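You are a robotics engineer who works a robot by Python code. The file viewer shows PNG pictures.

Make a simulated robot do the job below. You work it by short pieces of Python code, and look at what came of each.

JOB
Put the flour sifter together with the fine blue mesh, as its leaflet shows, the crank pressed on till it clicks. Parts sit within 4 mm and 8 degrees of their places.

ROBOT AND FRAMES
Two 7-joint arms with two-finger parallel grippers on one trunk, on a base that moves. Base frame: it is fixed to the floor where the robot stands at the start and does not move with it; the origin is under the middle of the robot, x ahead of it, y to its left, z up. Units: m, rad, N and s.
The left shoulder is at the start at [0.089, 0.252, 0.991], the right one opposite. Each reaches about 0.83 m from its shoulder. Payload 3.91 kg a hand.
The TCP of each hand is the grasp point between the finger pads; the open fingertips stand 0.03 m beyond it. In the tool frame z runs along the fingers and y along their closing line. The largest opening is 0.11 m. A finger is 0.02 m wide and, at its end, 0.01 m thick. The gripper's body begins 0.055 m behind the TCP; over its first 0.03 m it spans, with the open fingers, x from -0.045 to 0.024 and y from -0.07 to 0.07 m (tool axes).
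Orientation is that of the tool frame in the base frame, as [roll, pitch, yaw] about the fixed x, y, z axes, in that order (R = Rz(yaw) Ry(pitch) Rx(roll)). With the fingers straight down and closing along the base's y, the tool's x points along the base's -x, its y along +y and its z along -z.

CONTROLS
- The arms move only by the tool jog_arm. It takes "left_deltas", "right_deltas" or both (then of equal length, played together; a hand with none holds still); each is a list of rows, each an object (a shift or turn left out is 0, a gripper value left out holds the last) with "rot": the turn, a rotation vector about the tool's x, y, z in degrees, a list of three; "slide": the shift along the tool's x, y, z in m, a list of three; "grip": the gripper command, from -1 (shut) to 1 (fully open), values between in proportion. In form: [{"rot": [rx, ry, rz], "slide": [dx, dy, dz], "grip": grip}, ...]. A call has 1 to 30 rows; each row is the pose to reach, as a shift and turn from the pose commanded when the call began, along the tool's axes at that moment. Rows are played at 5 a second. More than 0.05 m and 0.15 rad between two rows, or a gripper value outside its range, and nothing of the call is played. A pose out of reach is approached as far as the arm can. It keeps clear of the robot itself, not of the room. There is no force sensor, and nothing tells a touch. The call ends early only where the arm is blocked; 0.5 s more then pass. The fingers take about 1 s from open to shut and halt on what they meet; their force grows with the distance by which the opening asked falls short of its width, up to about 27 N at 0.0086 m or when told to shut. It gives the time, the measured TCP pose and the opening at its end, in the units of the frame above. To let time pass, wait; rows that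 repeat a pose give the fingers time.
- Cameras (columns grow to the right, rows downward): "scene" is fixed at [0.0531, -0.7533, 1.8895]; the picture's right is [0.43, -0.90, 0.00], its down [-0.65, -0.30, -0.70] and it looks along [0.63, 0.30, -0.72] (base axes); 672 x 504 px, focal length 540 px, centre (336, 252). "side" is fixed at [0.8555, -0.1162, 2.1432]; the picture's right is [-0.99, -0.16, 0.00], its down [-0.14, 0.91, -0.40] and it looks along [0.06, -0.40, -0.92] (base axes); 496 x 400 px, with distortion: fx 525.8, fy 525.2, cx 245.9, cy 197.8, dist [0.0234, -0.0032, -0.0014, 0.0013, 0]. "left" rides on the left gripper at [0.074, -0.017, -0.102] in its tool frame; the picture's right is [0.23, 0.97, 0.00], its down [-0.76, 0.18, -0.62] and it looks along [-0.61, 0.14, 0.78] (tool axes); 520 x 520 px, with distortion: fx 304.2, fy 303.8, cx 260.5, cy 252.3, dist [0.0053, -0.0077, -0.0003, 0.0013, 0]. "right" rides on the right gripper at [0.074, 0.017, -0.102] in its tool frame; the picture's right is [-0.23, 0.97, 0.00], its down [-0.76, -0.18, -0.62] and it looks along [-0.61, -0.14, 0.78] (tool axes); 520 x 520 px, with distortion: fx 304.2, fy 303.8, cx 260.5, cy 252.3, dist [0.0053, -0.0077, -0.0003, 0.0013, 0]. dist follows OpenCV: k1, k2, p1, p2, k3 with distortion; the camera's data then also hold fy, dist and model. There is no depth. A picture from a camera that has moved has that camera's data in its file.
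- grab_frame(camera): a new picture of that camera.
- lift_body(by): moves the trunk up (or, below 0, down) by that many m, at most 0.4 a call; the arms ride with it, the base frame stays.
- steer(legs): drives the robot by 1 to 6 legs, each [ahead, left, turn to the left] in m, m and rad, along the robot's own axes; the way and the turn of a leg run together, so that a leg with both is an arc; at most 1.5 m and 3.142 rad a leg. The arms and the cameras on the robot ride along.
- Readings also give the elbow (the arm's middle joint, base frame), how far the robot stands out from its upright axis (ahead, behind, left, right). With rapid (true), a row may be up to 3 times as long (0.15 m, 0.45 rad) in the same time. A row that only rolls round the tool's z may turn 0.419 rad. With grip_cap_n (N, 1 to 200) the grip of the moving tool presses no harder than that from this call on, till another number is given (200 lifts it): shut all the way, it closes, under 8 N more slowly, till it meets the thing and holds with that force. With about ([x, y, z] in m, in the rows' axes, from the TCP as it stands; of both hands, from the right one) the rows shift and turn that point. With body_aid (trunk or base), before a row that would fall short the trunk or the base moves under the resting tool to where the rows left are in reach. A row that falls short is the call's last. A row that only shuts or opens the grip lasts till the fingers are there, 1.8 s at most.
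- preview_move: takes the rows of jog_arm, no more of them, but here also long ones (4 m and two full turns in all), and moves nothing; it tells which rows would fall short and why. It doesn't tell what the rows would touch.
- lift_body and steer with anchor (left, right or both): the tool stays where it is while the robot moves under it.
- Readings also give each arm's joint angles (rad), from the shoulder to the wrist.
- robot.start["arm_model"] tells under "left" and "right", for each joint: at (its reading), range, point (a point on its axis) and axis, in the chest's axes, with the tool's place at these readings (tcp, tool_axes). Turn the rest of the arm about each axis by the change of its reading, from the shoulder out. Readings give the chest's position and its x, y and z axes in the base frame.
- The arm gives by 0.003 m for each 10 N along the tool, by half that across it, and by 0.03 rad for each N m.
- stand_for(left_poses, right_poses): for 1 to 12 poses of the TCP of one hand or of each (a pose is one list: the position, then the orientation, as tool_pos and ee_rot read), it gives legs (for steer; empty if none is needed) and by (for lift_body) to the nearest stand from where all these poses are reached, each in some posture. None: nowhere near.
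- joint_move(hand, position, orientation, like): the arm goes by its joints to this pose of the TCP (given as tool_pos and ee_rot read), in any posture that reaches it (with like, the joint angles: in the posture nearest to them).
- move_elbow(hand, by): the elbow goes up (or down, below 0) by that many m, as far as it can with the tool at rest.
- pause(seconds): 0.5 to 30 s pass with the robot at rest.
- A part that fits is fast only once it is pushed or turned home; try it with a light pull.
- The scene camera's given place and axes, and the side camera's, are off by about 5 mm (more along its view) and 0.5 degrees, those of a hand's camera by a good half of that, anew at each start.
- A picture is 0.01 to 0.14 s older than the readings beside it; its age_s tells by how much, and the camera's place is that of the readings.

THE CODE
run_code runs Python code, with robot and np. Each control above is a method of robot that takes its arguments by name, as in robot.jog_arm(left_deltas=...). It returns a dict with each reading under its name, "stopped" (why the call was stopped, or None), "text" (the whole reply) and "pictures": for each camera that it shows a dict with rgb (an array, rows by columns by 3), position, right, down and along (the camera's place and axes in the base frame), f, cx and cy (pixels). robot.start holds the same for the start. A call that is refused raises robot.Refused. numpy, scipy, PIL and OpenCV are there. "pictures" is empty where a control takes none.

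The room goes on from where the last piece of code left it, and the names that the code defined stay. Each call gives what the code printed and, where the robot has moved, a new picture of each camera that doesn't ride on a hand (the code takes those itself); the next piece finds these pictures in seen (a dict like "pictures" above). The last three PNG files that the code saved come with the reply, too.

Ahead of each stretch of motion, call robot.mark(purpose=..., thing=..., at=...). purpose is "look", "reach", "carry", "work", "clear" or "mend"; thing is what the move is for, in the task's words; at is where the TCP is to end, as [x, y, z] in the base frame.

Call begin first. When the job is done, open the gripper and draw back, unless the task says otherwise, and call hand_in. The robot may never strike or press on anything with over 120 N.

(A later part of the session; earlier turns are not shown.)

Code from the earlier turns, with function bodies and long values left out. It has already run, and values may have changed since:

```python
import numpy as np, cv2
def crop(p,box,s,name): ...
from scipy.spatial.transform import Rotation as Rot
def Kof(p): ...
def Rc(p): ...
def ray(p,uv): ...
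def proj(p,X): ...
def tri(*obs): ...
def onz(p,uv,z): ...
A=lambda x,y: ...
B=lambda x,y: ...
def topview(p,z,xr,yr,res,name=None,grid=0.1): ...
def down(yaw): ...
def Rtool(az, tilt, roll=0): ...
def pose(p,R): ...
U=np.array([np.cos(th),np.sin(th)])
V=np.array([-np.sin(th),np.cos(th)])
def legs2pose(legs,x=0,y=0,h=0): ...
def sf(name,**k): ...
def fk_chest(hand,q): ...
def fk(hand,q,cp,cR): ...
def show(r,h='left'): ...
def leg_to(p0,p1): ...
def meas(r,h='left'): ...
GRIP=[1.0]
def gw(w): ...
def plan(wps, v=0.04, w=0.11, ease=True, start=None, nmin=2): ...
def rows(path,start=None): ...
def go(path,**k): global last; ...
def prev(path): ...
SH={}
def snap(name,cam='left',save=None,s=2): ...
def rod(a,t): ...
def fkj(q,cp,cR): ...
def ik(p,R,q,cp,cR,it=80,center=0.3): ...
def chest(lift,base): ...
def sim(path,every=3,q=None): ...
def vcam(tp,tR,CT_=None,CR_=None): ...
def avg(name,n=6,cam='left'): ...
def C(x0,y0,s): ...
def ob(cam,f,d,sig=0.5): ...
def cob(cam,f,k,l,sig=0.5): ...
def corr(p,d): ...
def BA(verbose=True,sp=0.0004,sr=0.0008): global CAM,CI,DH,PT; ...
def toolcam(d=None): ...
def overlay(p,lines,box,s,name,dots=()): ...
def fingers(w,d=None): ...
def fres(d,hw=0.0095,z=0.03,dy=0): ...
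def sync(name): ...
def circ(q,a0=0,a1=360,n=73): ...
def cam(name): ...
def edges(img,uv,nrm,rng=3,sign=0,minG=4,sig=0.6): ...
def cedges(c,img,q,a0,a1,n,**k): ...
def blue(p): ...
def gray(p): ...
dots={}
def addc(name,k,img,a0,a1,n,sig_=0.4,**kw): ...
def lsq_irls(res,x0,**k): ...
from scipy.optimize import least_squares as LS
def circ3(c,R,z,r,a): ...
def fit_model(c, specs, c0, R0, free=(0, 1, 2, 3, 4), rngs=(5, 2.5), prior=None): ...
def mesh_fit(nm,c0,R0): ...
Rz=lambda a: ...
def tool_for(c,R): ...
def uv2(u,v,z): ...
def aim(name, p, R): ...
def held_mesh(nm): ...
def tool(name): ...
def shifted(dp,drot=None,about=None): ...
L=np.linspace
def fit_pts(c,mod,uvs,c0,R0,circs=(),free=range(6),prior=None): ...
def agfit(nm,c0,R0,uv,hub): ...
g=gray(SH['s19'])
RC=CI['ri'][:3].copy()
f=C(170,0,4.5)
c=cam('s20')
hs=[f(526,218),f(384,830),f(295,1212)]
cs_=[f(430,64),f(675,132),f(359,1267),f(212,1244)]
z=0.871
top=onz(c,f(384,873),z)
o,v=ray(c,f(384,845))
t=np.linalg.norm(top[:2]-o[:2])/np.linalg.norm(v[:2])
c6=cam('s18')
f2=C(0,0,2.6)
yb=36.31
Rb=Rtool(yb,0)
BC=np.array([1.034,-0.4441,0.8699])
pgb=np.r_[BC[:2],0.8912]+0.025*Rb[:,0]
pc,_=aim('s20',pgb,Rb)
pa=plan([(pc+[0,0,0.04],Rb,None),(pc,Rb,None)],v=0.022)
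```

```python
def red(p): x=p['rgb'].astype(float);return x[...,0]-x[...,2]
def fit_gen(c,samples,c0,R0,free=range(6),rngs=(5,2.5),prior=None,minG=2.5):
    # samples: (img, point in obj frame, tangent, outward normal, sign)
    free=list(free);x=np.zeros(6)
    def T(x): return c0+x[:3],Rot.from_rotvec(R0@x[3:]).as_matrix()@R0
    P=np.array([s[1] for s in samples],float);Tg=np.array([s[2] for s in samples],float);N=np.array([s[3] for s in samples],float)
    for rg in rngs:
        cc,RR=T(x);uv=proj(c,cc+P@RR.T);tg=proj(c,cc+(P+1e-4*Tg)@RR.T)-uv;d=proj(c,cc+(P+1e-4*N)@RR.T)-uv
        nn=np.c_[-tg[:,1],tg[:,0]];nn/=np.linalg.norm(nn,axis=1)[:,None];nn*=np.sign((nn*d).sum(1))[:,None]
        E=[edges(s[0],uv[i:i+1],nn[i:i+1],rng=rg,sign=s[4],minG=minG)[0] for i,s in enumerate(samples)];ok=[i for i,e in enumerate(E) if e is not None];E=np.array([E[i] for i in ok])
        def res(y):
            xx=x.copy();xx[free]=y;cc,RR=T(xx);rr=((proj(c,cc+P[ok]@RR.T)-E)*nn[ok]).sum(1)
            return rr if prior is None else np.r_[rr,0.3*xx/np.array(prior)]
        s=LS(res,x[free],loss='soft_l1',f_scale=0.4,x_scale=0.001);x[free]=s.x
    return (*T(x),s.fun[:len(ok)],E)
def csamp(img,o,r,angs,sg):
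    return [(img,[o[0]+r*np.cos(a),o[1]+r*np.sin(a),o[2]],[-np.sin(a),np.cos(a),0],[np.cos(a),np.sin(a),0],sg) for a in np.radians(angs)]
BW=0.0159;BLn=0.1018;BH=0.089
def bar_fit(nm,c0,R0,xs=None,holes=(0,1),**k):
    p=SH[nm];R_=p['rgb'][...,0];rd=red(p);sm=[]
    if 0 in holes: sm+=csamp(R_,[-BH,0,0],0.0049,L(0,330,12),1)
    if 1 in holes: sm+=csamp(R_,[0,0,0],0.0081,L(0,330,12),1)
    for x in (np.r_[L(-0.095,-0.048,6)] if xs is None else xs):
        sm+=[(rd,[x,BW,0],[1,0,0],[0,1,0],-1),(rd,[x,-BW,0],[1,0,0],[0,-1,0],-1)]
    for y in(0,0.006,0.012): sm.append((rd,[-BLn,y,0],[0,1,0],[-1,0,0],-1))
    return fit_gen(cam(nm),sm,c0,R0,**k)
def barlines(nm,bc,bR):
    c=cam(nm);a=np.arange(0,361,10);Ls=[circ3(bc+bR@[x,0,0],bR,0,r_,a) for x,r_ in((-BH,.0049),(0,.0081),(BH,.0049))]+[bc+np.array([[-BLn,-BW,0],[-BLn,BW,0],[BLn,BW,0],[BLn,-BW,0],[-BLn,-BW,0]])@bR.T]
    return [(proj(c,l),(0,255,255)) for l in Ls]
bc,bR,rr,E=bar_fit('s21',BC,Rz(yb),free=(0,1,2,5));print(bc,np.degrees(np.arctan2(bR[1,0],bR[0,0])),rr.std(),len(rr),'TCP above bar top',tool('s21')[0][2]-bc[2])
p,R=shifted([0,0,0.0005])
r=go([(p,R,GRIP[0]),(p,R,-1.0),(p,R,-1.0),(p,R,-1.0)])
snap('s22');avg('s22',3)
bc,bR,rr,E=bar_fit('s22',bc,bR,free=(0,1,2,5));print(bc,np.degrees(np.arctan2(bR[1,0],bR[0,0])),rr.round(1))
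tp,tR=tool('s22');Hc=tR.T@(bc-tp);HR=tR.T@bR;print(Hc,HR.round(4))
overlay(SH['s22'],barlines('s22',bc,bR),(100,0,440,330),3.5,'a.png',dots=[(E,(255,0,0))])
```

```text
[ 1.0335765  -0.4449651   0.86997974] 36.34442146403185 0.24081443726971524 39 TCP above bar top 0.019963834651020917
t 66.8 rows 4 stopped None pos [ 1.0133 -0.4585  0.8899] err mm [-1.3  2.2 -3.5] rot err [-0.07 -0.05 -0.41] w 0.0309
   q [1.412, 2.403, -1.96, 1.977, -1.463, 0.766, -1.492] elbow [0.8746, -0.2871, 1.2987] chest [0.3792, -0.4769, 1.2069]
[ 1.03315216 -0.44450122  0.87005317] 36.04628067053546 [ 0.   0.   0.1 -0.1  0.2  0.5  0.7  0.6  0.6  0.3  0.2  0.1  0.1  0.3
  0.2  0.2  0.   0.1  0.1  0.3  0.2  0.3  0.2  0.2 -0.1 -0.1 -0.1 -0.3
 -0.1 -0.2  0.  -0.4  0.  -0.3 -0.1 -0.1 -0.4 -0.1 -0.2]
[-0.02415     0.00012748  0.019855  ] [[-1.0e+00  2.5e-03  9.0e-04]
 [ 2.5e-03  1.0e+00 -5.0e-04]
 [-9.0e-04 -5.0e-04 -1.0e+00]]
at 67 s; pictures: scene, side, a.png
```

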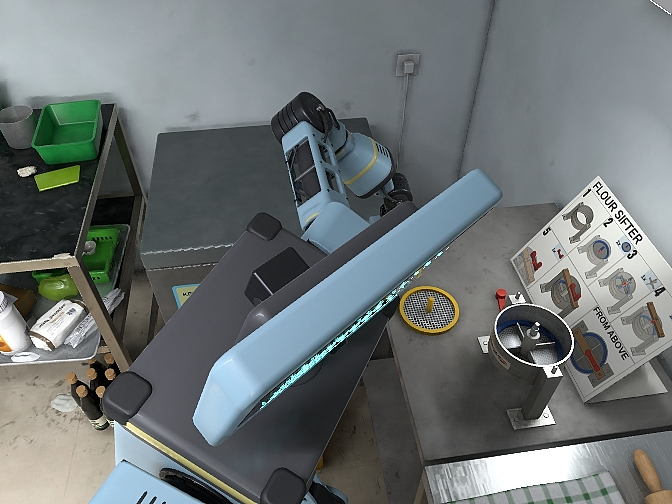

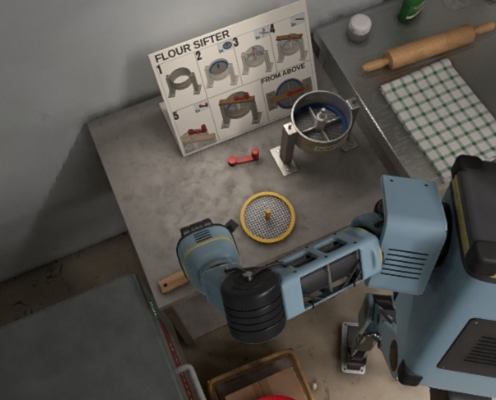

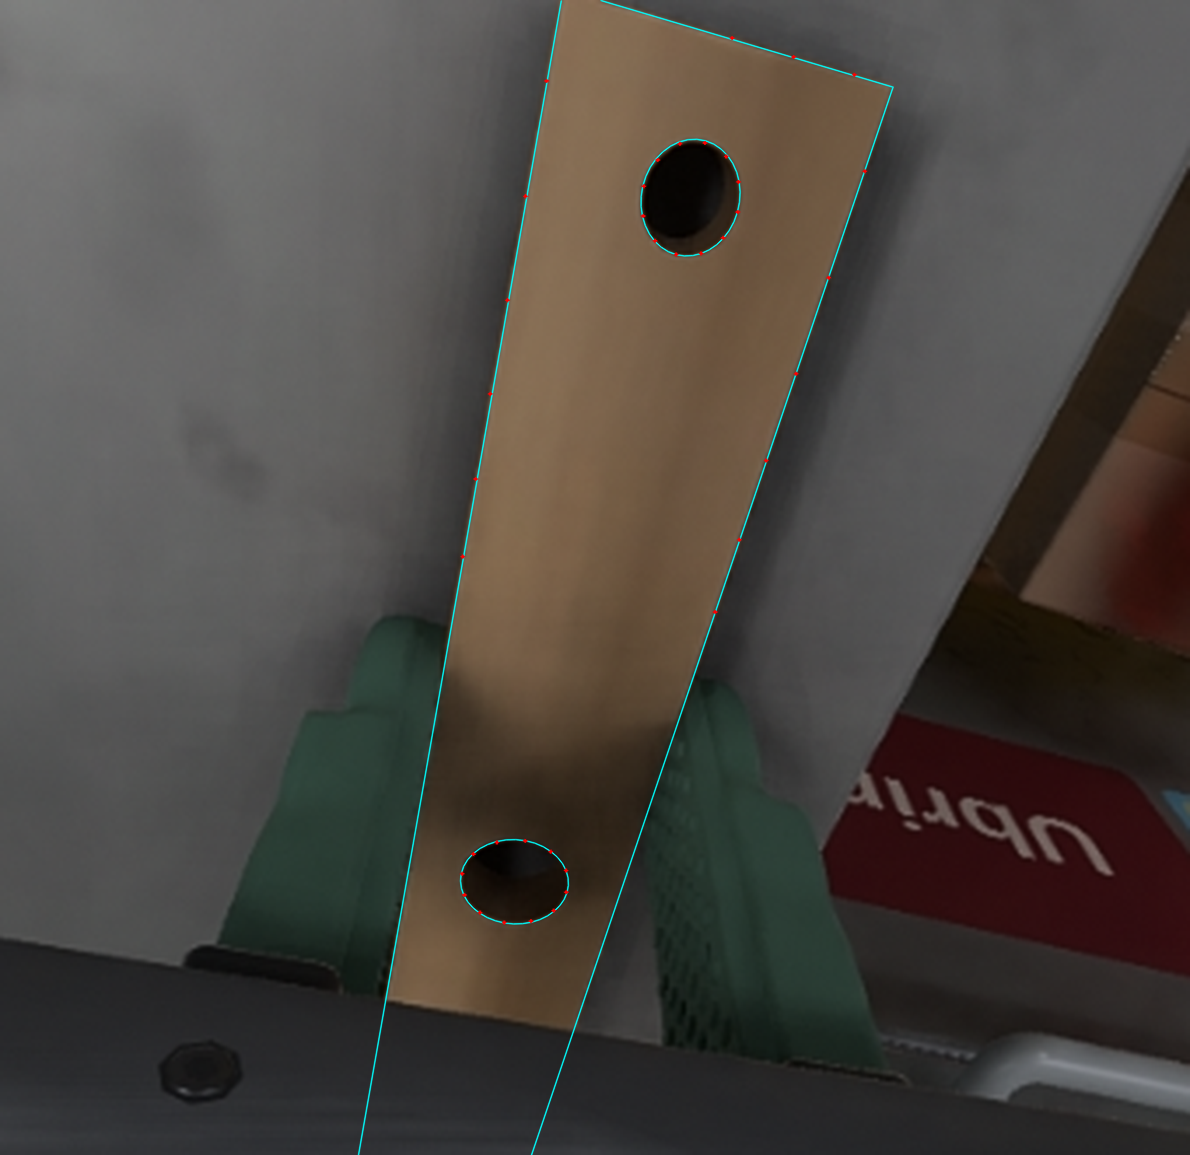

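```python
d=PT['pin1']-PT['pin2'];YB=np.degrees(np.arctan2(d[1],d[0]));MID=(PT['pin1']+PT['pin2'])/2;print(YB,MID,RC)
W=[(*tool_for(bc+[0,-0.003,0.05],Rz(36.05)),None),(*tool_for(uv2(1.01,0.53,1.02),Rz(35.3)),None),(*tool_for(uv2(1.08,0.38,1.088),Rz(34.3)),None),(*tool_for(uv2(1.128,0.21,1.09),Rz(YB)),None),(*tool_for(np.r_[MID[:2],1.079]+[0.002,-0.002,0],Rz(YB)),None)]
pa=plan(W,v=0.032);print(len(pa));prev(pa);sim(pa)
for p,R,g in pa: c=p+R@Hc;print(round(c[:2]@U,3),round(c[:2]@V,3),round(c[2],3),end=' | ')
```

```text
33.19354318933028 [ 0.78465804 -0.83848873  1.04333162] [ 0.78466352 -0.83864153  1.02439792]
23
every row is in reach
0 [ 1.015 -0.461  0.901] [ 1.33  2.4  -1.92  1.99 -1.4   0.73 -1.51] 0.0 elb [ 0.88 -0.3   1.32]
3 [ 1.011 -0.471  0.966] [ 1.11  2.5  -1.72  2.05 -1.17  0.74 -1.62] 0.0 elb [ 0.85 -0.32  1.37]
6 [ 0.99  -0.537  1.024] [ 1.04  2.53 -1.44  2.14 -1.11  0.89 -1.46] 0.0 elb [ 0.85 -0.33  1.4 ]
9 [ 0.961 -0.602  1.068] [ 1.19  2.43 -1.18  2.17 -1.18  1.18 -1.19] 0.0 elb [ 0.87 -0.33  1.36]
12 [ 0.918 -0.669  1.102] [ 1.23  2.23 -0.92  2.19 -1.2   1.41 -0.91] 0.0 elb [ 0.91 -0.36  1.33]
15 [ 0.87  -0.734  1.109] [ 1.07  2.   -0.62  2.18 -1.23  1.51 -0.65] 0.0 elb [ 0.94 -0.43  1.31]
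18 [ 0.813 -0.797  1.11 ] [ 0.4   1.86  0.09  2.12 -1.25  1.54 -0.44] 0.0 elb [ 0.95 -0.52  1.3 ]
21 [ 0.77  -0.849  1.102] [-0.03  2.08  0.38  2.02 -1.15  1.34 -0.4 ] 0.0 elb [ 0.92 -0.58  1.35]
22 [ 0.766 -0.854  1.099] [-0.07  2.09  0.41  2.02 -1.16  1.33 -0.39] 0.0 elb [ 0.92 -0.59  1.35]
0.945 0.613 0.881 | 0.945 0.612 0.899 | 0.946 0.611 0.924 | 0.952 0.604 0.946 | 0.964 0.589 0.968 | 0.979 0.571 0.987 | 0.995 0.55 1.004 | 1.01 0.531 1.02 | 1.022 0.511 1.034 | 1.033 0.49 1.048 | 1.045 0.466 1.061 | 1.055 0.442 1.073 | 1.066 0.417 1.082 | 1.075 0.392 1.087 | 1.085 0.367 1.088 | 1.093 0.341 1.089 | 1.1 0.314 1.089 | 1.107 0.286 1.09 | 1.114 0.258 1.09 | 1.121 0.232 1.09 | 1.129 0.208 1.09 | 1.134 0.193 1.082 | 1.136 0.188 1.079 |
at 67 s; pictures: scene, side
```

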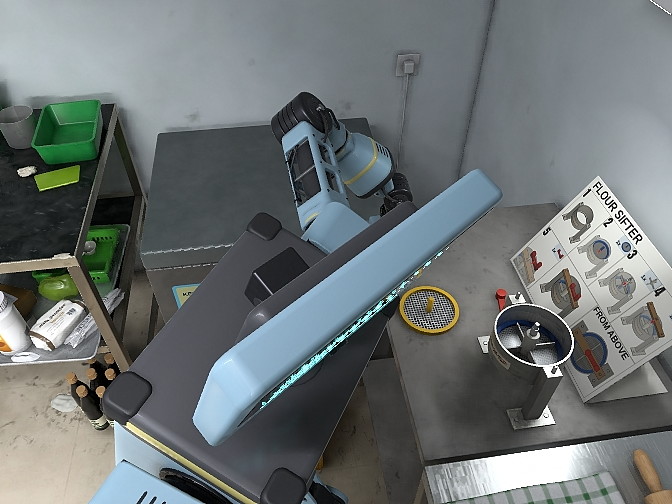

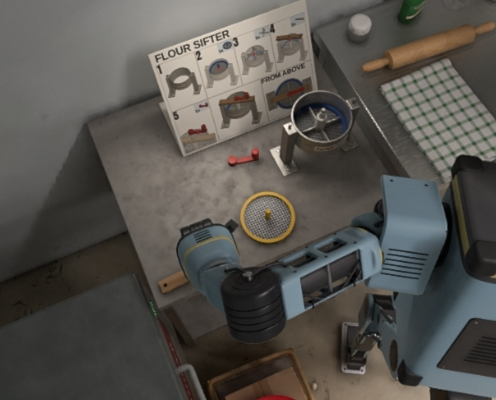

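```python
robot.mark(purpose='carry',thing='wooden bar',at=tool_for(np.r_[MID[:2],1.0355],Rz(YB))[0].tolist())
r=go(pa)
snap('s23');avg('s23',3);tp,tR=tool('s23');print(tp)
bc,bR,rr,E=bar_fit('s23',tp+tR@Hc,tR@HR,prior=[.01,.01,.01,.01,.01,.05]);print(bc,np.degrees(np.arctan2(bR[1,0],bR[0,0])),bR[:,2],rr.std(),len(rr),tR.T@(bc-tp))
overlay(SH['s23'],[(proj(cam('s23'),circ(CI[k])),(255,255,0)) for k in('ro','ri')]+barlines('s23',bc,bR),(40,0,500,320),3,'a.png',dots=[(proj(cam('s23'),[PT[k] for k in('pin1','pin2','hub','b1','b2','f1a','p1b','f2a','f2b')]),(255,0,0))])
```

```text
t 72.0 rows 23 stopped None pos [ 0.7627 -0.8512  1.0964] err mm [-3.8  2.5 -2.5] rot err [-0.18 -0.04  0.05] w 0.0309
   q [0.005, 2.211, 0.253, 2.032, -1.07, 1.194, -0.44] elbow [0.8984, -0.5912, 1.3852] chest [0.3792, -0.4767, 1.2074]
[ 0.76259019 -0.85236548  1.09696321]
[ 0.78295213 -0.83915659  1.07712773] 33.054425968205855 [-6.16928070e-04  8.77204611e-03  9.99961335e-01] 0.18023342498123163 39 [-2.42684413e-02  8.32483766e-05  1.98384842e-02]
at 72 s; pictures: scene, side, a.png
```

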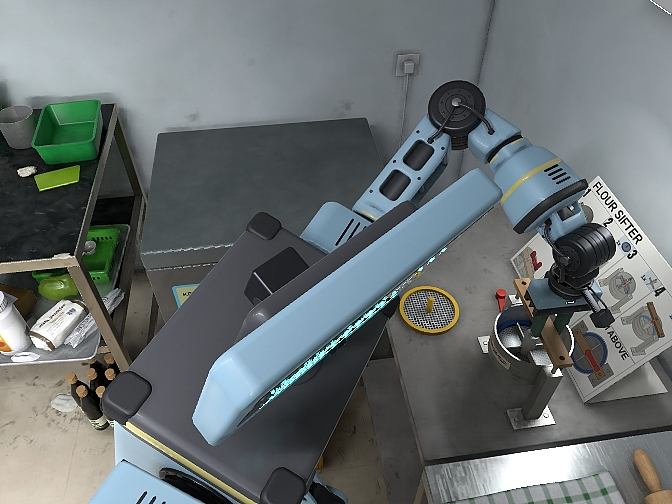

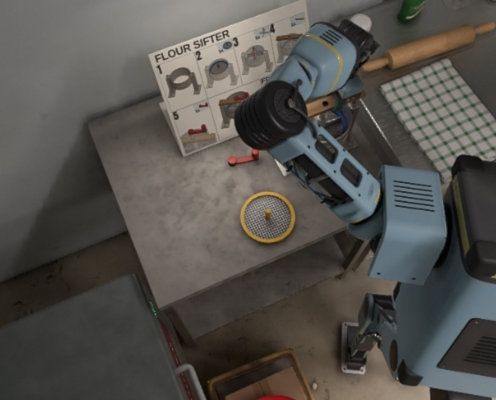

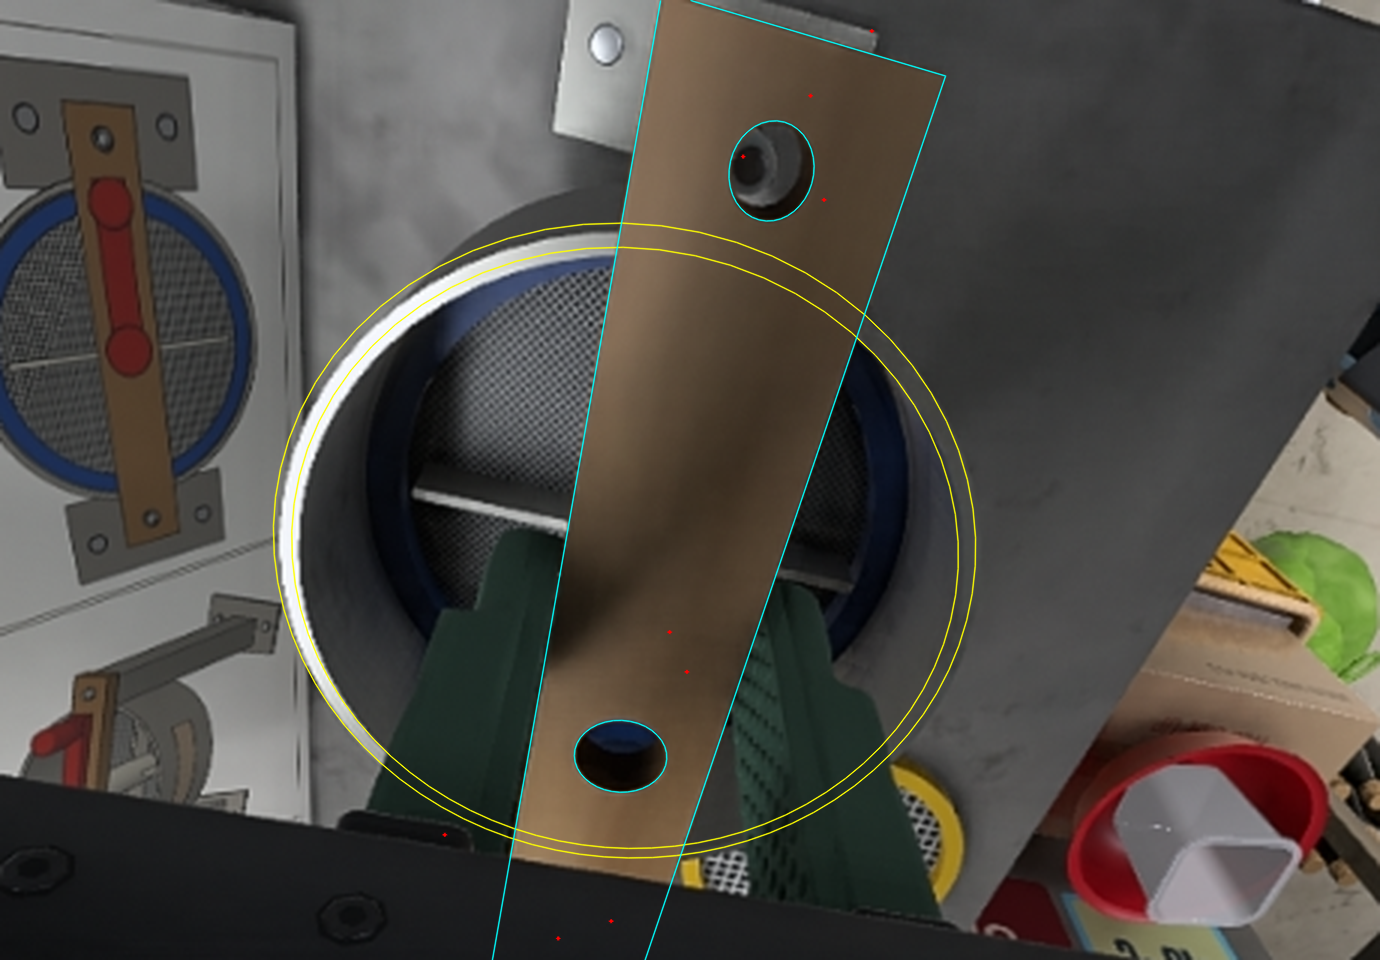

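```python
f=C(40,0,3)
ob('s23',f,{'pin2':(747,162),'f2a':(877,34),'b2f':(606,45),'f2d':(553,130)},0.6)
ob('s2',C(0,0,4.5),{'b2f':(78,74),'f2d':(212,179)},0.7);ob('sc',A,{'b2f':(784,1021)},0.7);ob('s6',C(60,0,3),{'f2d':(411,196)},0.7)
g=gray(SH['s23'])
addc('s23','ro',g,-125,-25,10,sign=-1,rng=5,minG=8);addc('s23','ri',g,-125,-25,10,sign=1,rng=5,minG=8)
BA(verbose=False,sp=0.0008,sr=0.002)
addc('s23','ro',g,70,165,8,rng=2,minG=1.5,sig_=0.7);addc('s23','ri',g,70,165,8,rng=2,minG=1.5,sig_=0.7)
BA(verbose=False,sp=0.0008,sr=0.002);RC=CI['ri'][:3].copy()
d=PT['pin1']-PT['pin2'];YB=np.degrees(np.arctan2(d[1],d[0]));MID=(PT['pin1']+PT['pin2'])/2;print(YB,MID,RC,np.linalg.norm(d),DH*1e3)
tp,tR=tool('s23');print(tp,SH['s23']['tp'],Rot.from_matrix(tR@SH['s23']['tR'].T).as_rotvec(degrees=True))
bc,bR,rr,E=bar_fit('s23',tp+tR@Hc,tR@HR,prior=[.01,.01,.01,.003,.003,.05]);print(bc,np.degrees(np.arctan2(bR[1,0],bR[0,0])),bR[:,2],rr.std(),len(rr),tR.T@(bc-tp),(tR.T@bR).round(4))
for nm,x in(('pin2',-BH),('pin1',BH)):print(nm,((bc+bR@[x,0,0]-PT[nm])*1e3).round(1))
p=SH['s23'];print('blade tips',onz(cam('s23'),f(413,492),0.9825),onz(cam('s23'),f(851,586),0.9825))
im=SH['s23']['rgb'];q=dict(SH['s23']);q['rgb']=(255*(im/255.)**0.6).astype(np.uint8)
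overlay(q,[(proj(cam('s23'),circ(CI[k])),(255,255,0)) for k in('ro','ri')],(110,0,390,290),4,'a.png',dots=[(proj(cam('s23'),[PT[k] for k in('pin2','b2f','f2a','f2d')]),(0,255,0)),(dots['s23'],(255,0,0))])
```

```text
33.3368665391115 [ 0.78442699 -0.83838189  1.04347659] [ 0.78444212 -0.83819491  1.02497752] 0.17818945382584336 [ 2.0754758   1.73011242 -2.79117586 -1.44541838 -2.10559365  0.84377041]
[ 0.7626218  -0.85331161  1.09631773] [ 0.7627 -0.8512  1.0964] [ 0.01860008 -0.12954887 -0.21938176]
[ 0.7828846  -0.84022949  1.07669592] 32.99341563896524 [-4.81957953e-04  4.80257636e-03  9.99988351e-01] 0.20322770699247636 39 [-2.41174876e-02  7.79479076e-05  1.96234258e-02] [[-1.0e+00  2.1e-03 -2.3e-03]
 [ 2.1e-03  1.0e+00 -3.0e-04]
 [ 2.3e-03 -3.0e-04 -1.0e+00]]
pin2 [-1.8 -1.3 33.5]
pin1 [-1.3 -2.3 32.9]
blade tips [ 0.81603284 -0.8857955   0.9825    ] [ 0.75320157 -0.78893677  0.9825    ]
at 72 s; pictures: a.png
```

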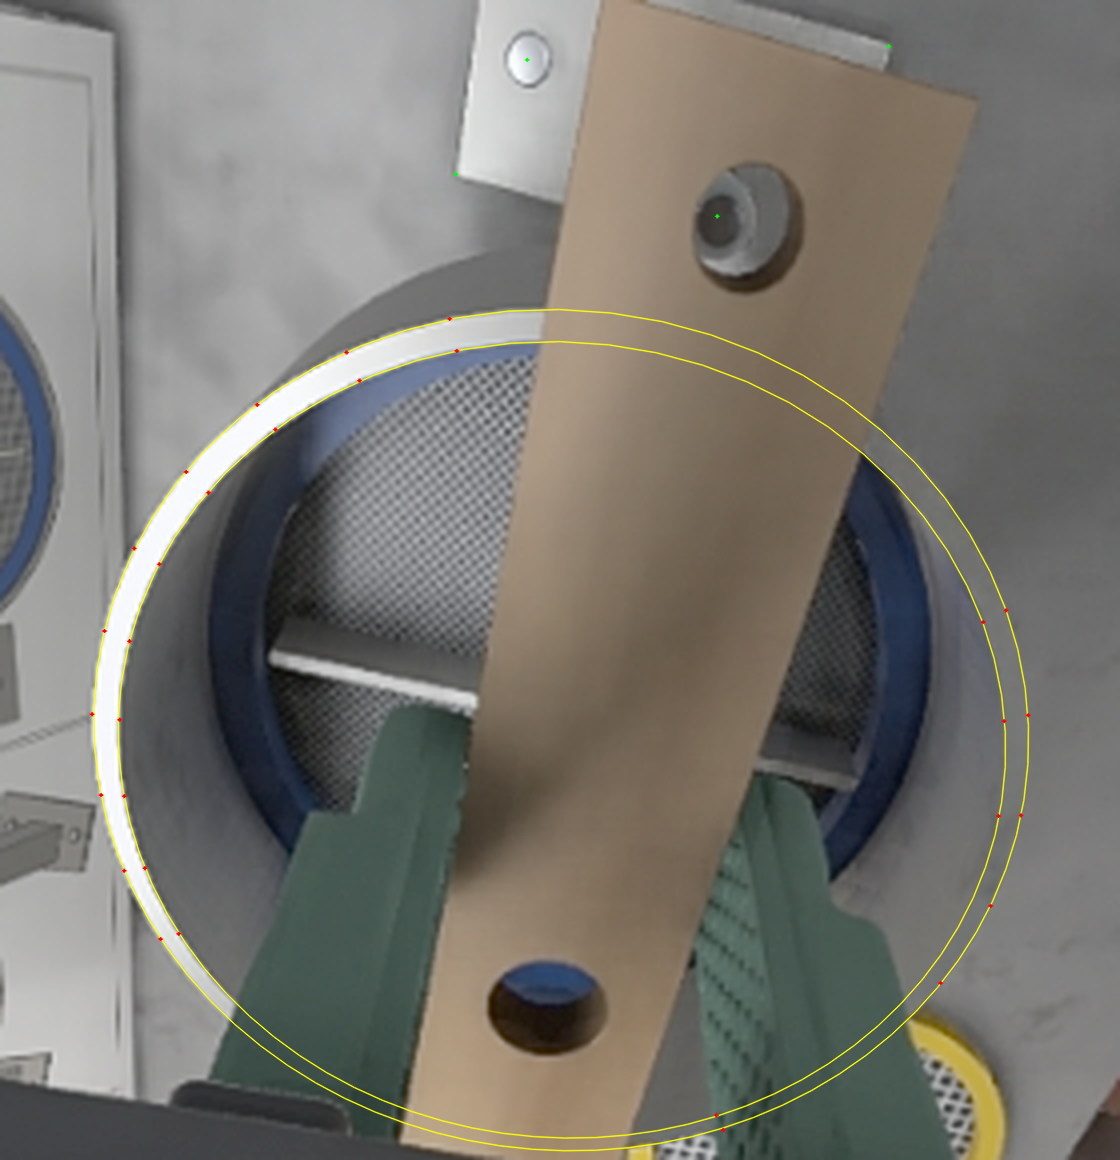

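```python
d=MID-bc;dr=np.array([0.002,0,np.radians(0.25)])
W=[(*shifted([d[0],d[1],-0.007],dr,bc),None),(*shifted([d[0],d[1],-0.020],dr,bc),None)]
r=go(plan(W,v=0.006))
snap('s24');avg('s24',3);tp,tR=tool('s24');print(tp)
q=dict(SH['s24']);q['rgb']=(255*(q['rgb']/255.)**0.6).astype(np.uint8)
overlay(q,[(proj(cam('s24'),circ(CI[k])),(255,255,0)) for k in('ro','ri')],(110,0,390,290),4,'a.png',dots=[(proj(cam('s24'),[PT[k] for k in('pin2','b2f','f2a','f2d')]),(0,255,0))])
```

```text
t 73.4 rows 6 stopped None pos [ 0.7664 -0.8481  1.0767] err mm [-1.7  3.9 -2.1] rot err [-0.25 -0.01 -0.2 ] w 0.0309
   q [-0.017, 2.196, 0.229, 2.049, -1.11, 1.155, -0.428] elbow [0.8975, -0.5917, 1.3774] chest [0.3792, -0.4767, 1.2074]
[ 0.76711864 -0.85013291  1.07579188]
at 73 s; pictures: scene, side, a.png
```

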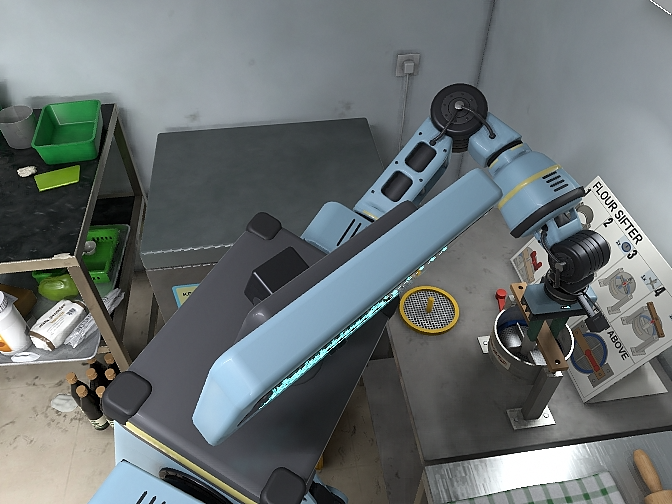

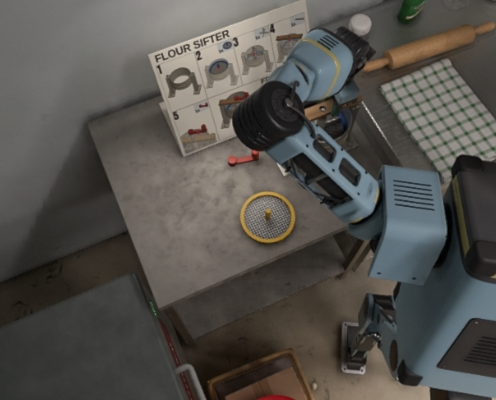

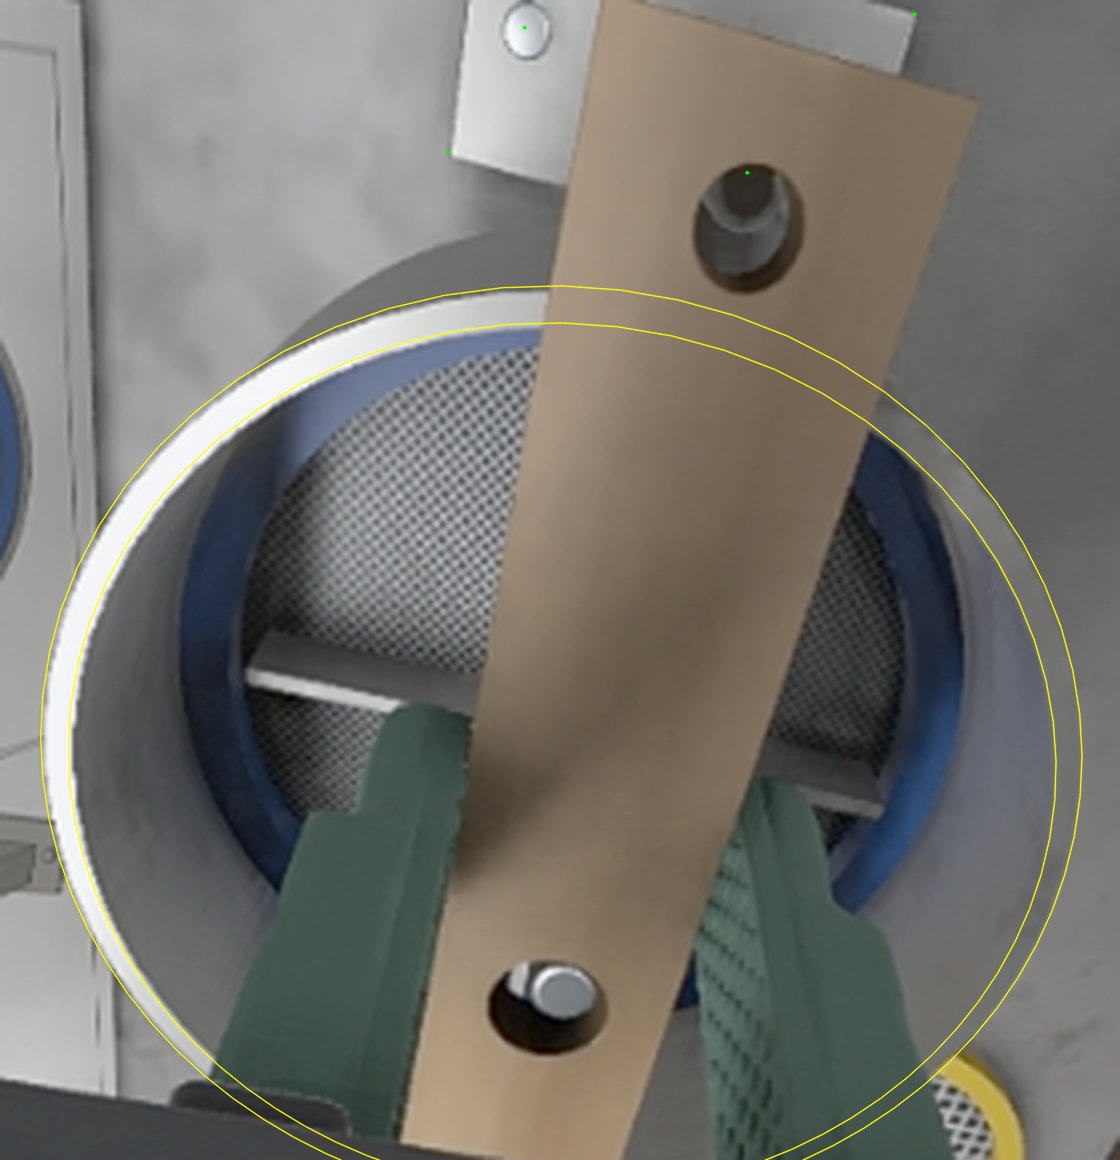

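```python
f=C(110,0,4)
ob('s24',f,{'pin2':(747,186),'f2a':(917,15),'b2f':(527,30),'f2d':(450,155)},0.6)
g=gray(SH['s24'])
addc('s24','ro',g,-125,-25,10,sign=-1,rng=3,minG=8);addc('s24','ri',g,-125,-25,10,sign=1,rng=3,minG=8)
addc('s24','ro',g,70,165,8,rng=2.5,minG=1.5,sig_=0.7);addc('s24','ri',g,70,165,8,rng=2.5,minG=1.5,sig_=0.7)
BA(verbose=False,sp=0.0008,sr=0.002);RC=CI['ri'][:3].copy()
d=PT['pin1']-PT['pin2'];YB=np.degrees(np.arctan2(d[1],d[0]));MID=(PT['pin1']+PT['pin2'])/2;print(YB,MID,RC,np.linalg.norm(d),DH*1e3)
def bar_state(nm):
    tp,tR=tool(nm);print(tp,SH[nm]['tp'],Rot.from_matrix(tR@SH[nm]['tR'].T).as_rotvec(degrees=True))
    bc,bR,rr,E=bar_fit(nm,tp+tR@Hc,tR@HR,prior=[.01,.01,.01,.003,.003,.05],holes=(0,));print(bc,np.degrees(np.arctan2(bR[1,0],bR[0,0])),bR[:,2],rr.std(),len(rr),tR.T@(bc-tp))
    for n,x in(('pin2',-BH),('pin1',BH)):print(n,((bc+bR@[x,0,0]-PT[n])*1e3).round(1),'in bar axes',(bR.T@(bc+bR@[x,0,0]-PT[n])*1e3).round(1))
    return bc,bR
bc,bR=bar_state('s24')
print('shaft',onz(cam('s24'),f(563,992),1.0551))
```

```text
33.293882092721624 [ 0.78446051 -0.83816481  1.04362699] [ 0.78444085 -0.83806389  1.0250312 ] 0.1779523866242008 [ 2.18445635  1.75136629 -2.86579949 -1.33359729 -2.55615448  0.76440875]
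[ 0.76671529 -0.85052742  1.07662746] [ 0.7664 -0.8481  1.0767] [ 0.01619541 -0.1499993  -0.07884819]
[ 0.78691087 -0.83744769  1.05751741] 33.07987062239023 [-0.00283862  0.00247264  0.99999291] 0.21655814955934308 27 [-2.40545071e-02  3.64357153e-05  1.91184341e-02]
pin2 [ 2.2  1.  13.8] in bar axes [ 2.4 -0.5 13.8]
pin1 [ 2.7  0.5 14. ] in bar axes [ 2.5 -1.1 14. ]
shaft [ 0.78441589 -0.83706511  1.0551    ]
at 73 s; pictures: none, as the robot has not moved
```

```python
d=bR@np.array([-0.0023,0.0007,0])
W=[(*shifted([d[0],d[1],-0.002]),None),(*shifted([d[0],d[1],-0.008]),None)]
pa=[(W[0][0],W[0][1],-1.0)]+[(*shifted([d[0],d[1],z]),-1.0) for z in(-0.003,-0.0055,-0.008)]
r=go(pa)
snap('s25');avg('s25',3);tp,tR=tool('s25');print(tp)
q=dict(SH['s25']);q['rgb']=(255*(q['rgb']/255.)**0.6).astype(np.uint8)
overlay(q,[(proj(cam('s25'),circ(CI[k])),(255,255,0)) for k in('ro','ri')],(110,0,390,290),4,'a.png',dots=[(proj(cam('s25'),[PT[k] for k in('pin2','b2f','f2a','f2d')]),(0,255,0))])
crop(seen['scene'],(485,260,605,400),8,'b.png')
```

```text
t 74.7 rows 4 stopped None pos [ 0.7635 -0.85    1.0695] err mm [-2.3  2.7 -1.3] rot err [-0.25 -0.01 -0.2 ] w 0.0309
   q [-0.042, 2.201, 0.232, 2.056, -1.122, 1.131, -0.414] elbow [0.8976, -0.5976, 1.376] chest [0.3792, -0.4767, 1.2074]
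[ 0.76317261 -0.84982065  1.0688262 ]
at 75 s; pictures: scene, side, a.png, b.png
```

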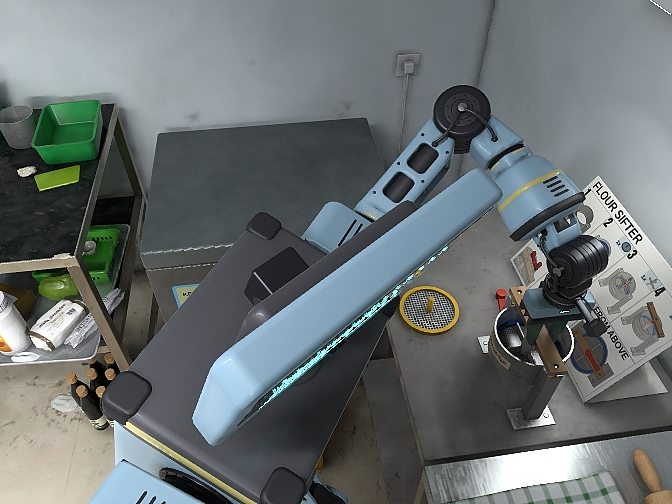

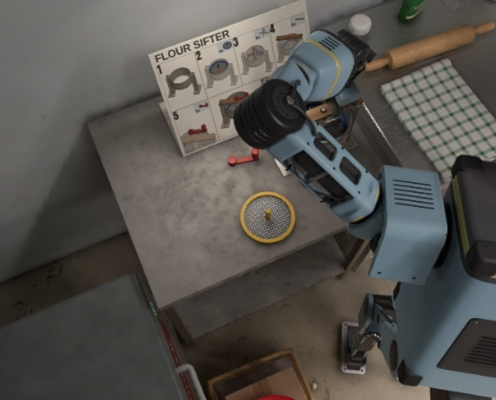

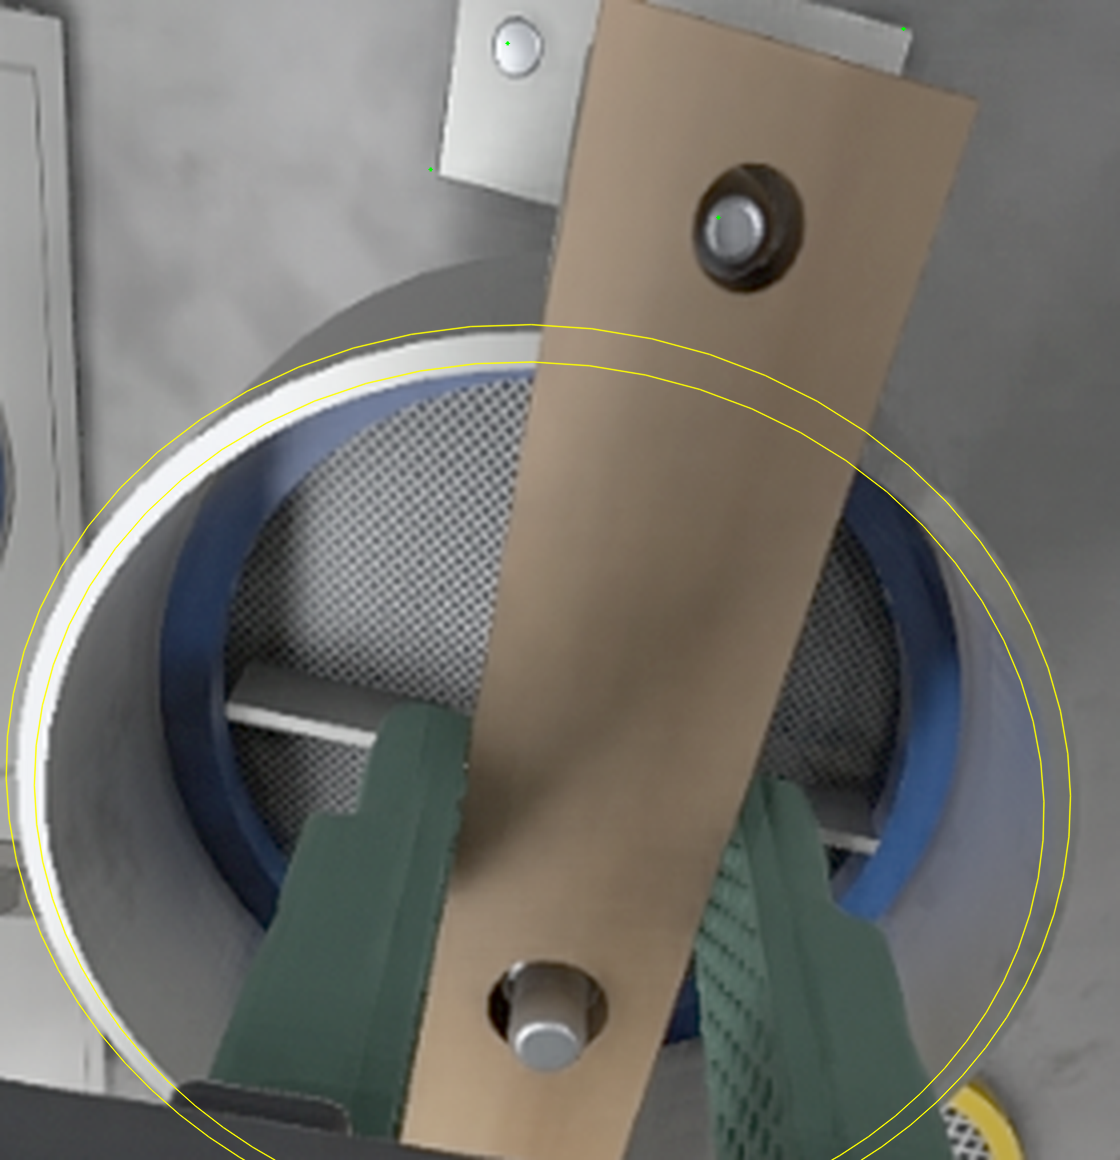

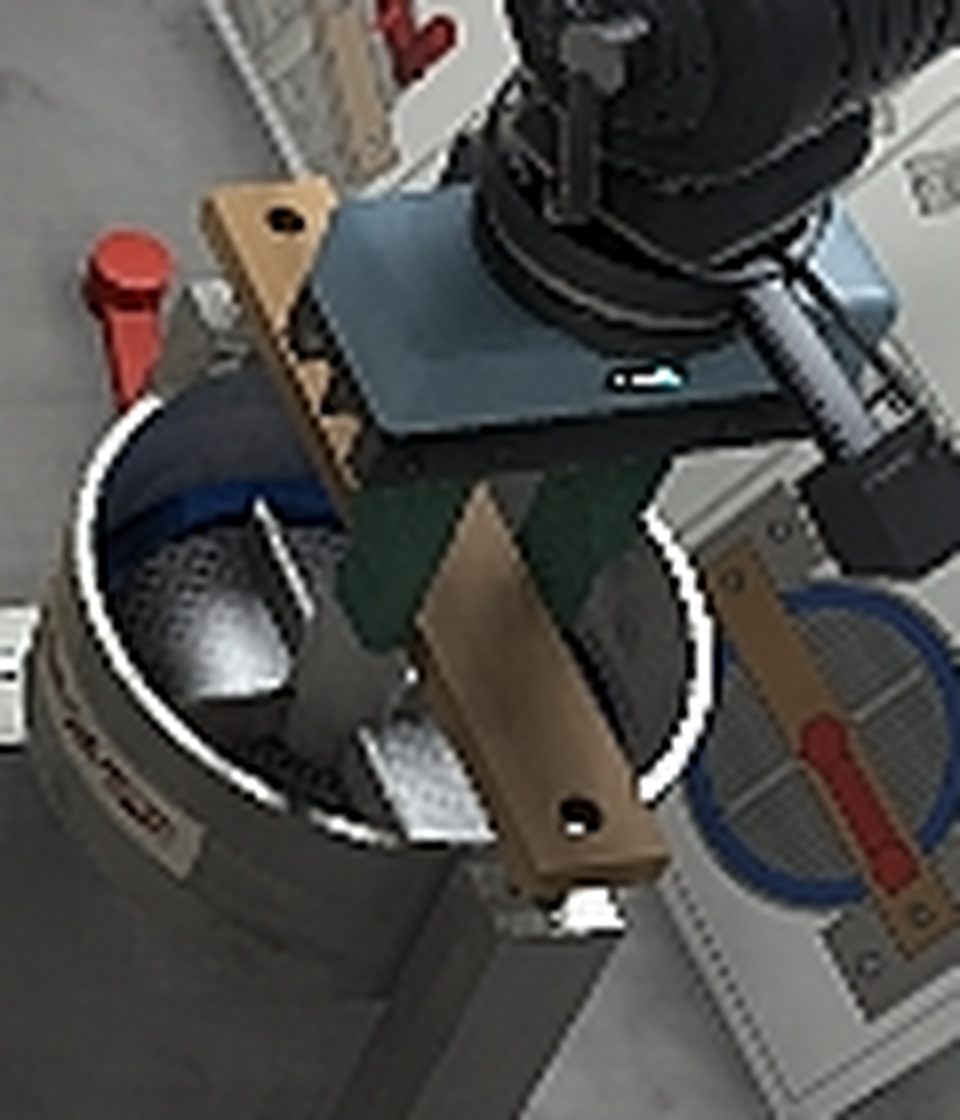

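```python
r=go([(*shifted([0,0,z]),-1.0) for z in(-0.004,-0.009,-0.013,-0.015)])
snap('s26');avg('s26',3);tp,tR=tool('s26');print(tp)
bc,bR,rr,E=bar_fit('s26',tp+tR@Hc,tR@HR,prior=[.01,.01,.01,.01,.01,.05],holes=());print(bc,bR[:,2],tR.T@(bc-tp),rr.std())
q=dict(SH['s26']);q['rgb']=(255*(q['rgb']/255.)**0.6).astype(np.uint8)
overlay(q,[(proj(cam('s26'),circ(CI[k])),(255,255,0)) for k in('ro','ri')]+barlines('s26',tp+tR@Hc,tR@HR),(110,0,390,290),4,'a.png')
crop(seen['scene'],(485,260,605,400),8,'b.png')
```

```text
t 75.7 rows 4 stopped None pos [ 0.7629 -0.8519  1.0581] err mm [-2.9  0.8  2.3] rot err [-0.19 -0.11 -0.2 ] w 0.0309
   q [-0.072, 2.201, 0.229, 2.058, -1.14, 1.105, -0.407] elbow [0.8952, -0.5979, 1.3701] chest [0.3796, -0.4752, 1.2074]
[ 0.7643486  -0.85011329  1.05772242]
[ 0.78446408 -0.83700204  1.03874049] [-3.33535710e-03  2.16193437e-04  9.99994414e-01] [-2.39947833e-02  8.83640413e-05  1.90024627e-02] 0.08559623834645962
at 76 s; pictures: scene, side, a.png, b.png
```

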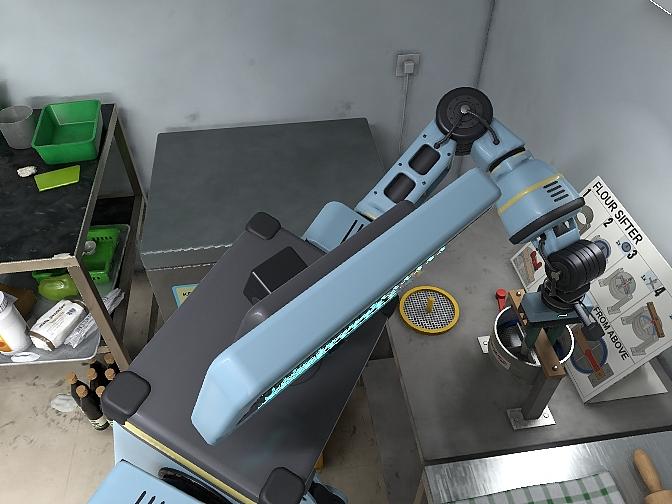

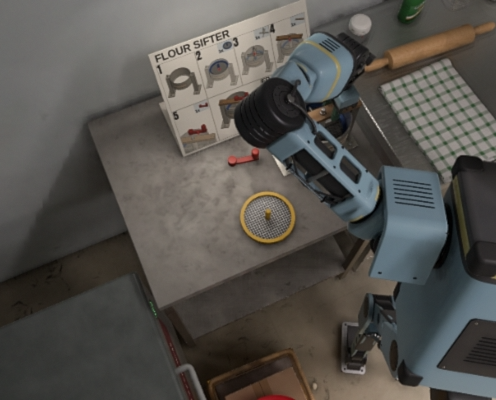

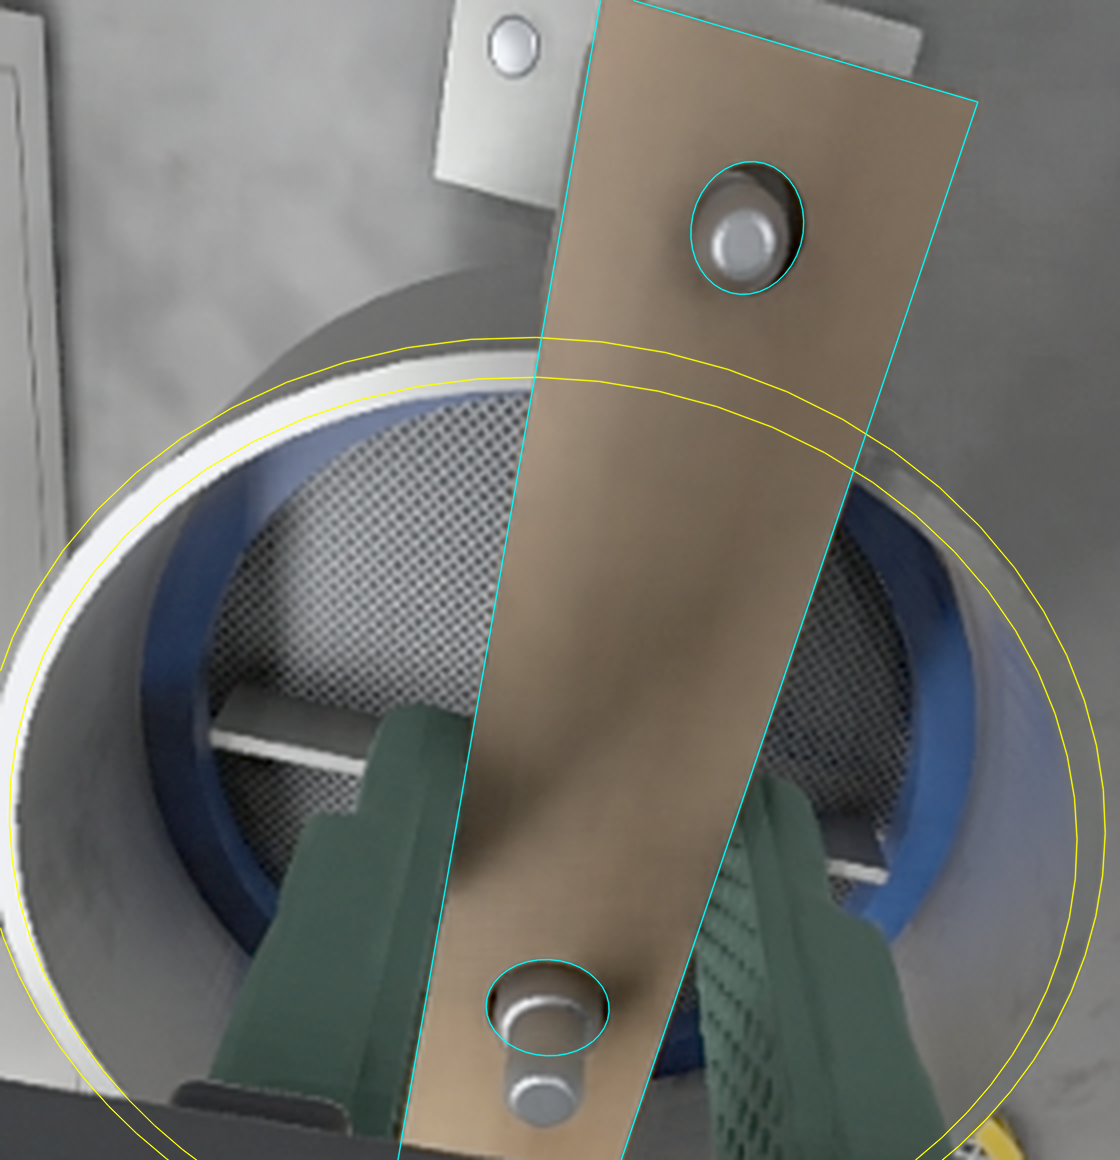

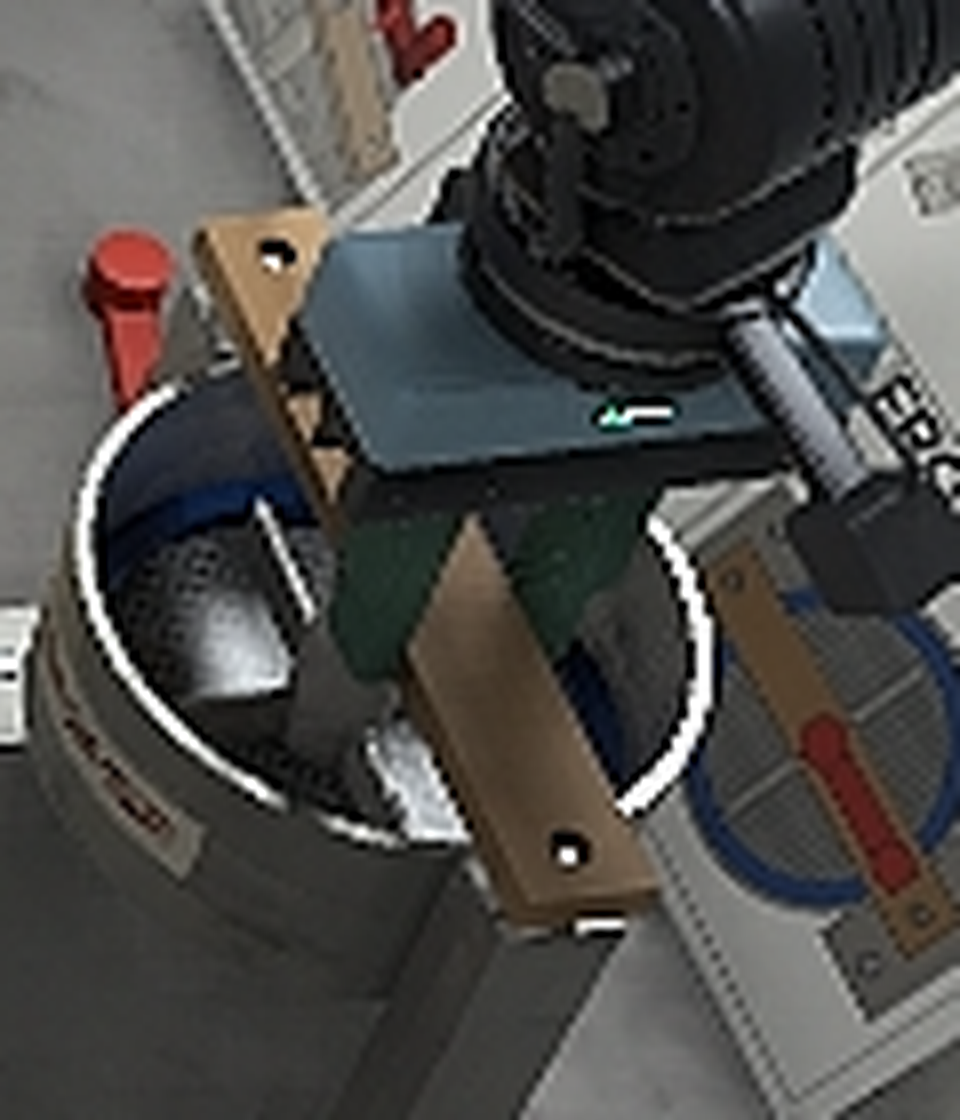

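```python
robot.mark(purpose='clear',thing='wooden bar',at=[0.785,-0.84,1.115])
p,R=shifted([0,0,0.003])
r=go([(p,R,gw(0.055))])
pa=plan([(p+[0.002,0.001,0.04],R,None),(np.array([0.785,-0.842,1.118]),Rtool(31,0),None)],v=0.025);prev(pa)
r=go(pa)
snap('s27');avg('s27',3);print(tool('s27')[0])
q=dict(SH['s27']);q['rgb']=(255*(q['rgb']/255.)**0.7).astype(np.uint8)
overlay(q,[(proj(cam('s27'),circ(CI[k])),(255,255,0)) for k in('ro','ri')],(110,0,410,300),4,'a.png',dots=[(proj(cam('s27'),[PT[k] for k in('pin2','pin1','b2f','f2a','f2d')]),(0,255,0))])
```

```text
t 76.5 rows 1 stopped None pos [ 0.7633 -0.8493  1.0558] err mm [-2.5  3.4 -3. ] rot err [-0.19 -0.11 -0.2 ] w 0.0547
   q [-0.072, 2.201, 0.225, 2.063, -1.143, 1.101, -0.403] elbow [0.8952, -0.5979, 1.3701] chest [0.3786, -0.4764, 1.207]
every row is in reach
t 78.0 rows 5 stopped None pos [ 0.7816 -0.839   1.1142] err mm [-3.4  3.  -3.8] rot err [-0.26  0.04 -0.08] w 0.0547
   q [0.119, 2.154, 0.206, 2.032, -1.073, 1.279, -0.518] elbow [0.9026, -0.566, 1.3772] chest [0.3787, -0.4767, 1.207]
[ 0.78240234 -0.83924637  1.1143257 ]
at 78 s; pictures: scene, side, a.png
```

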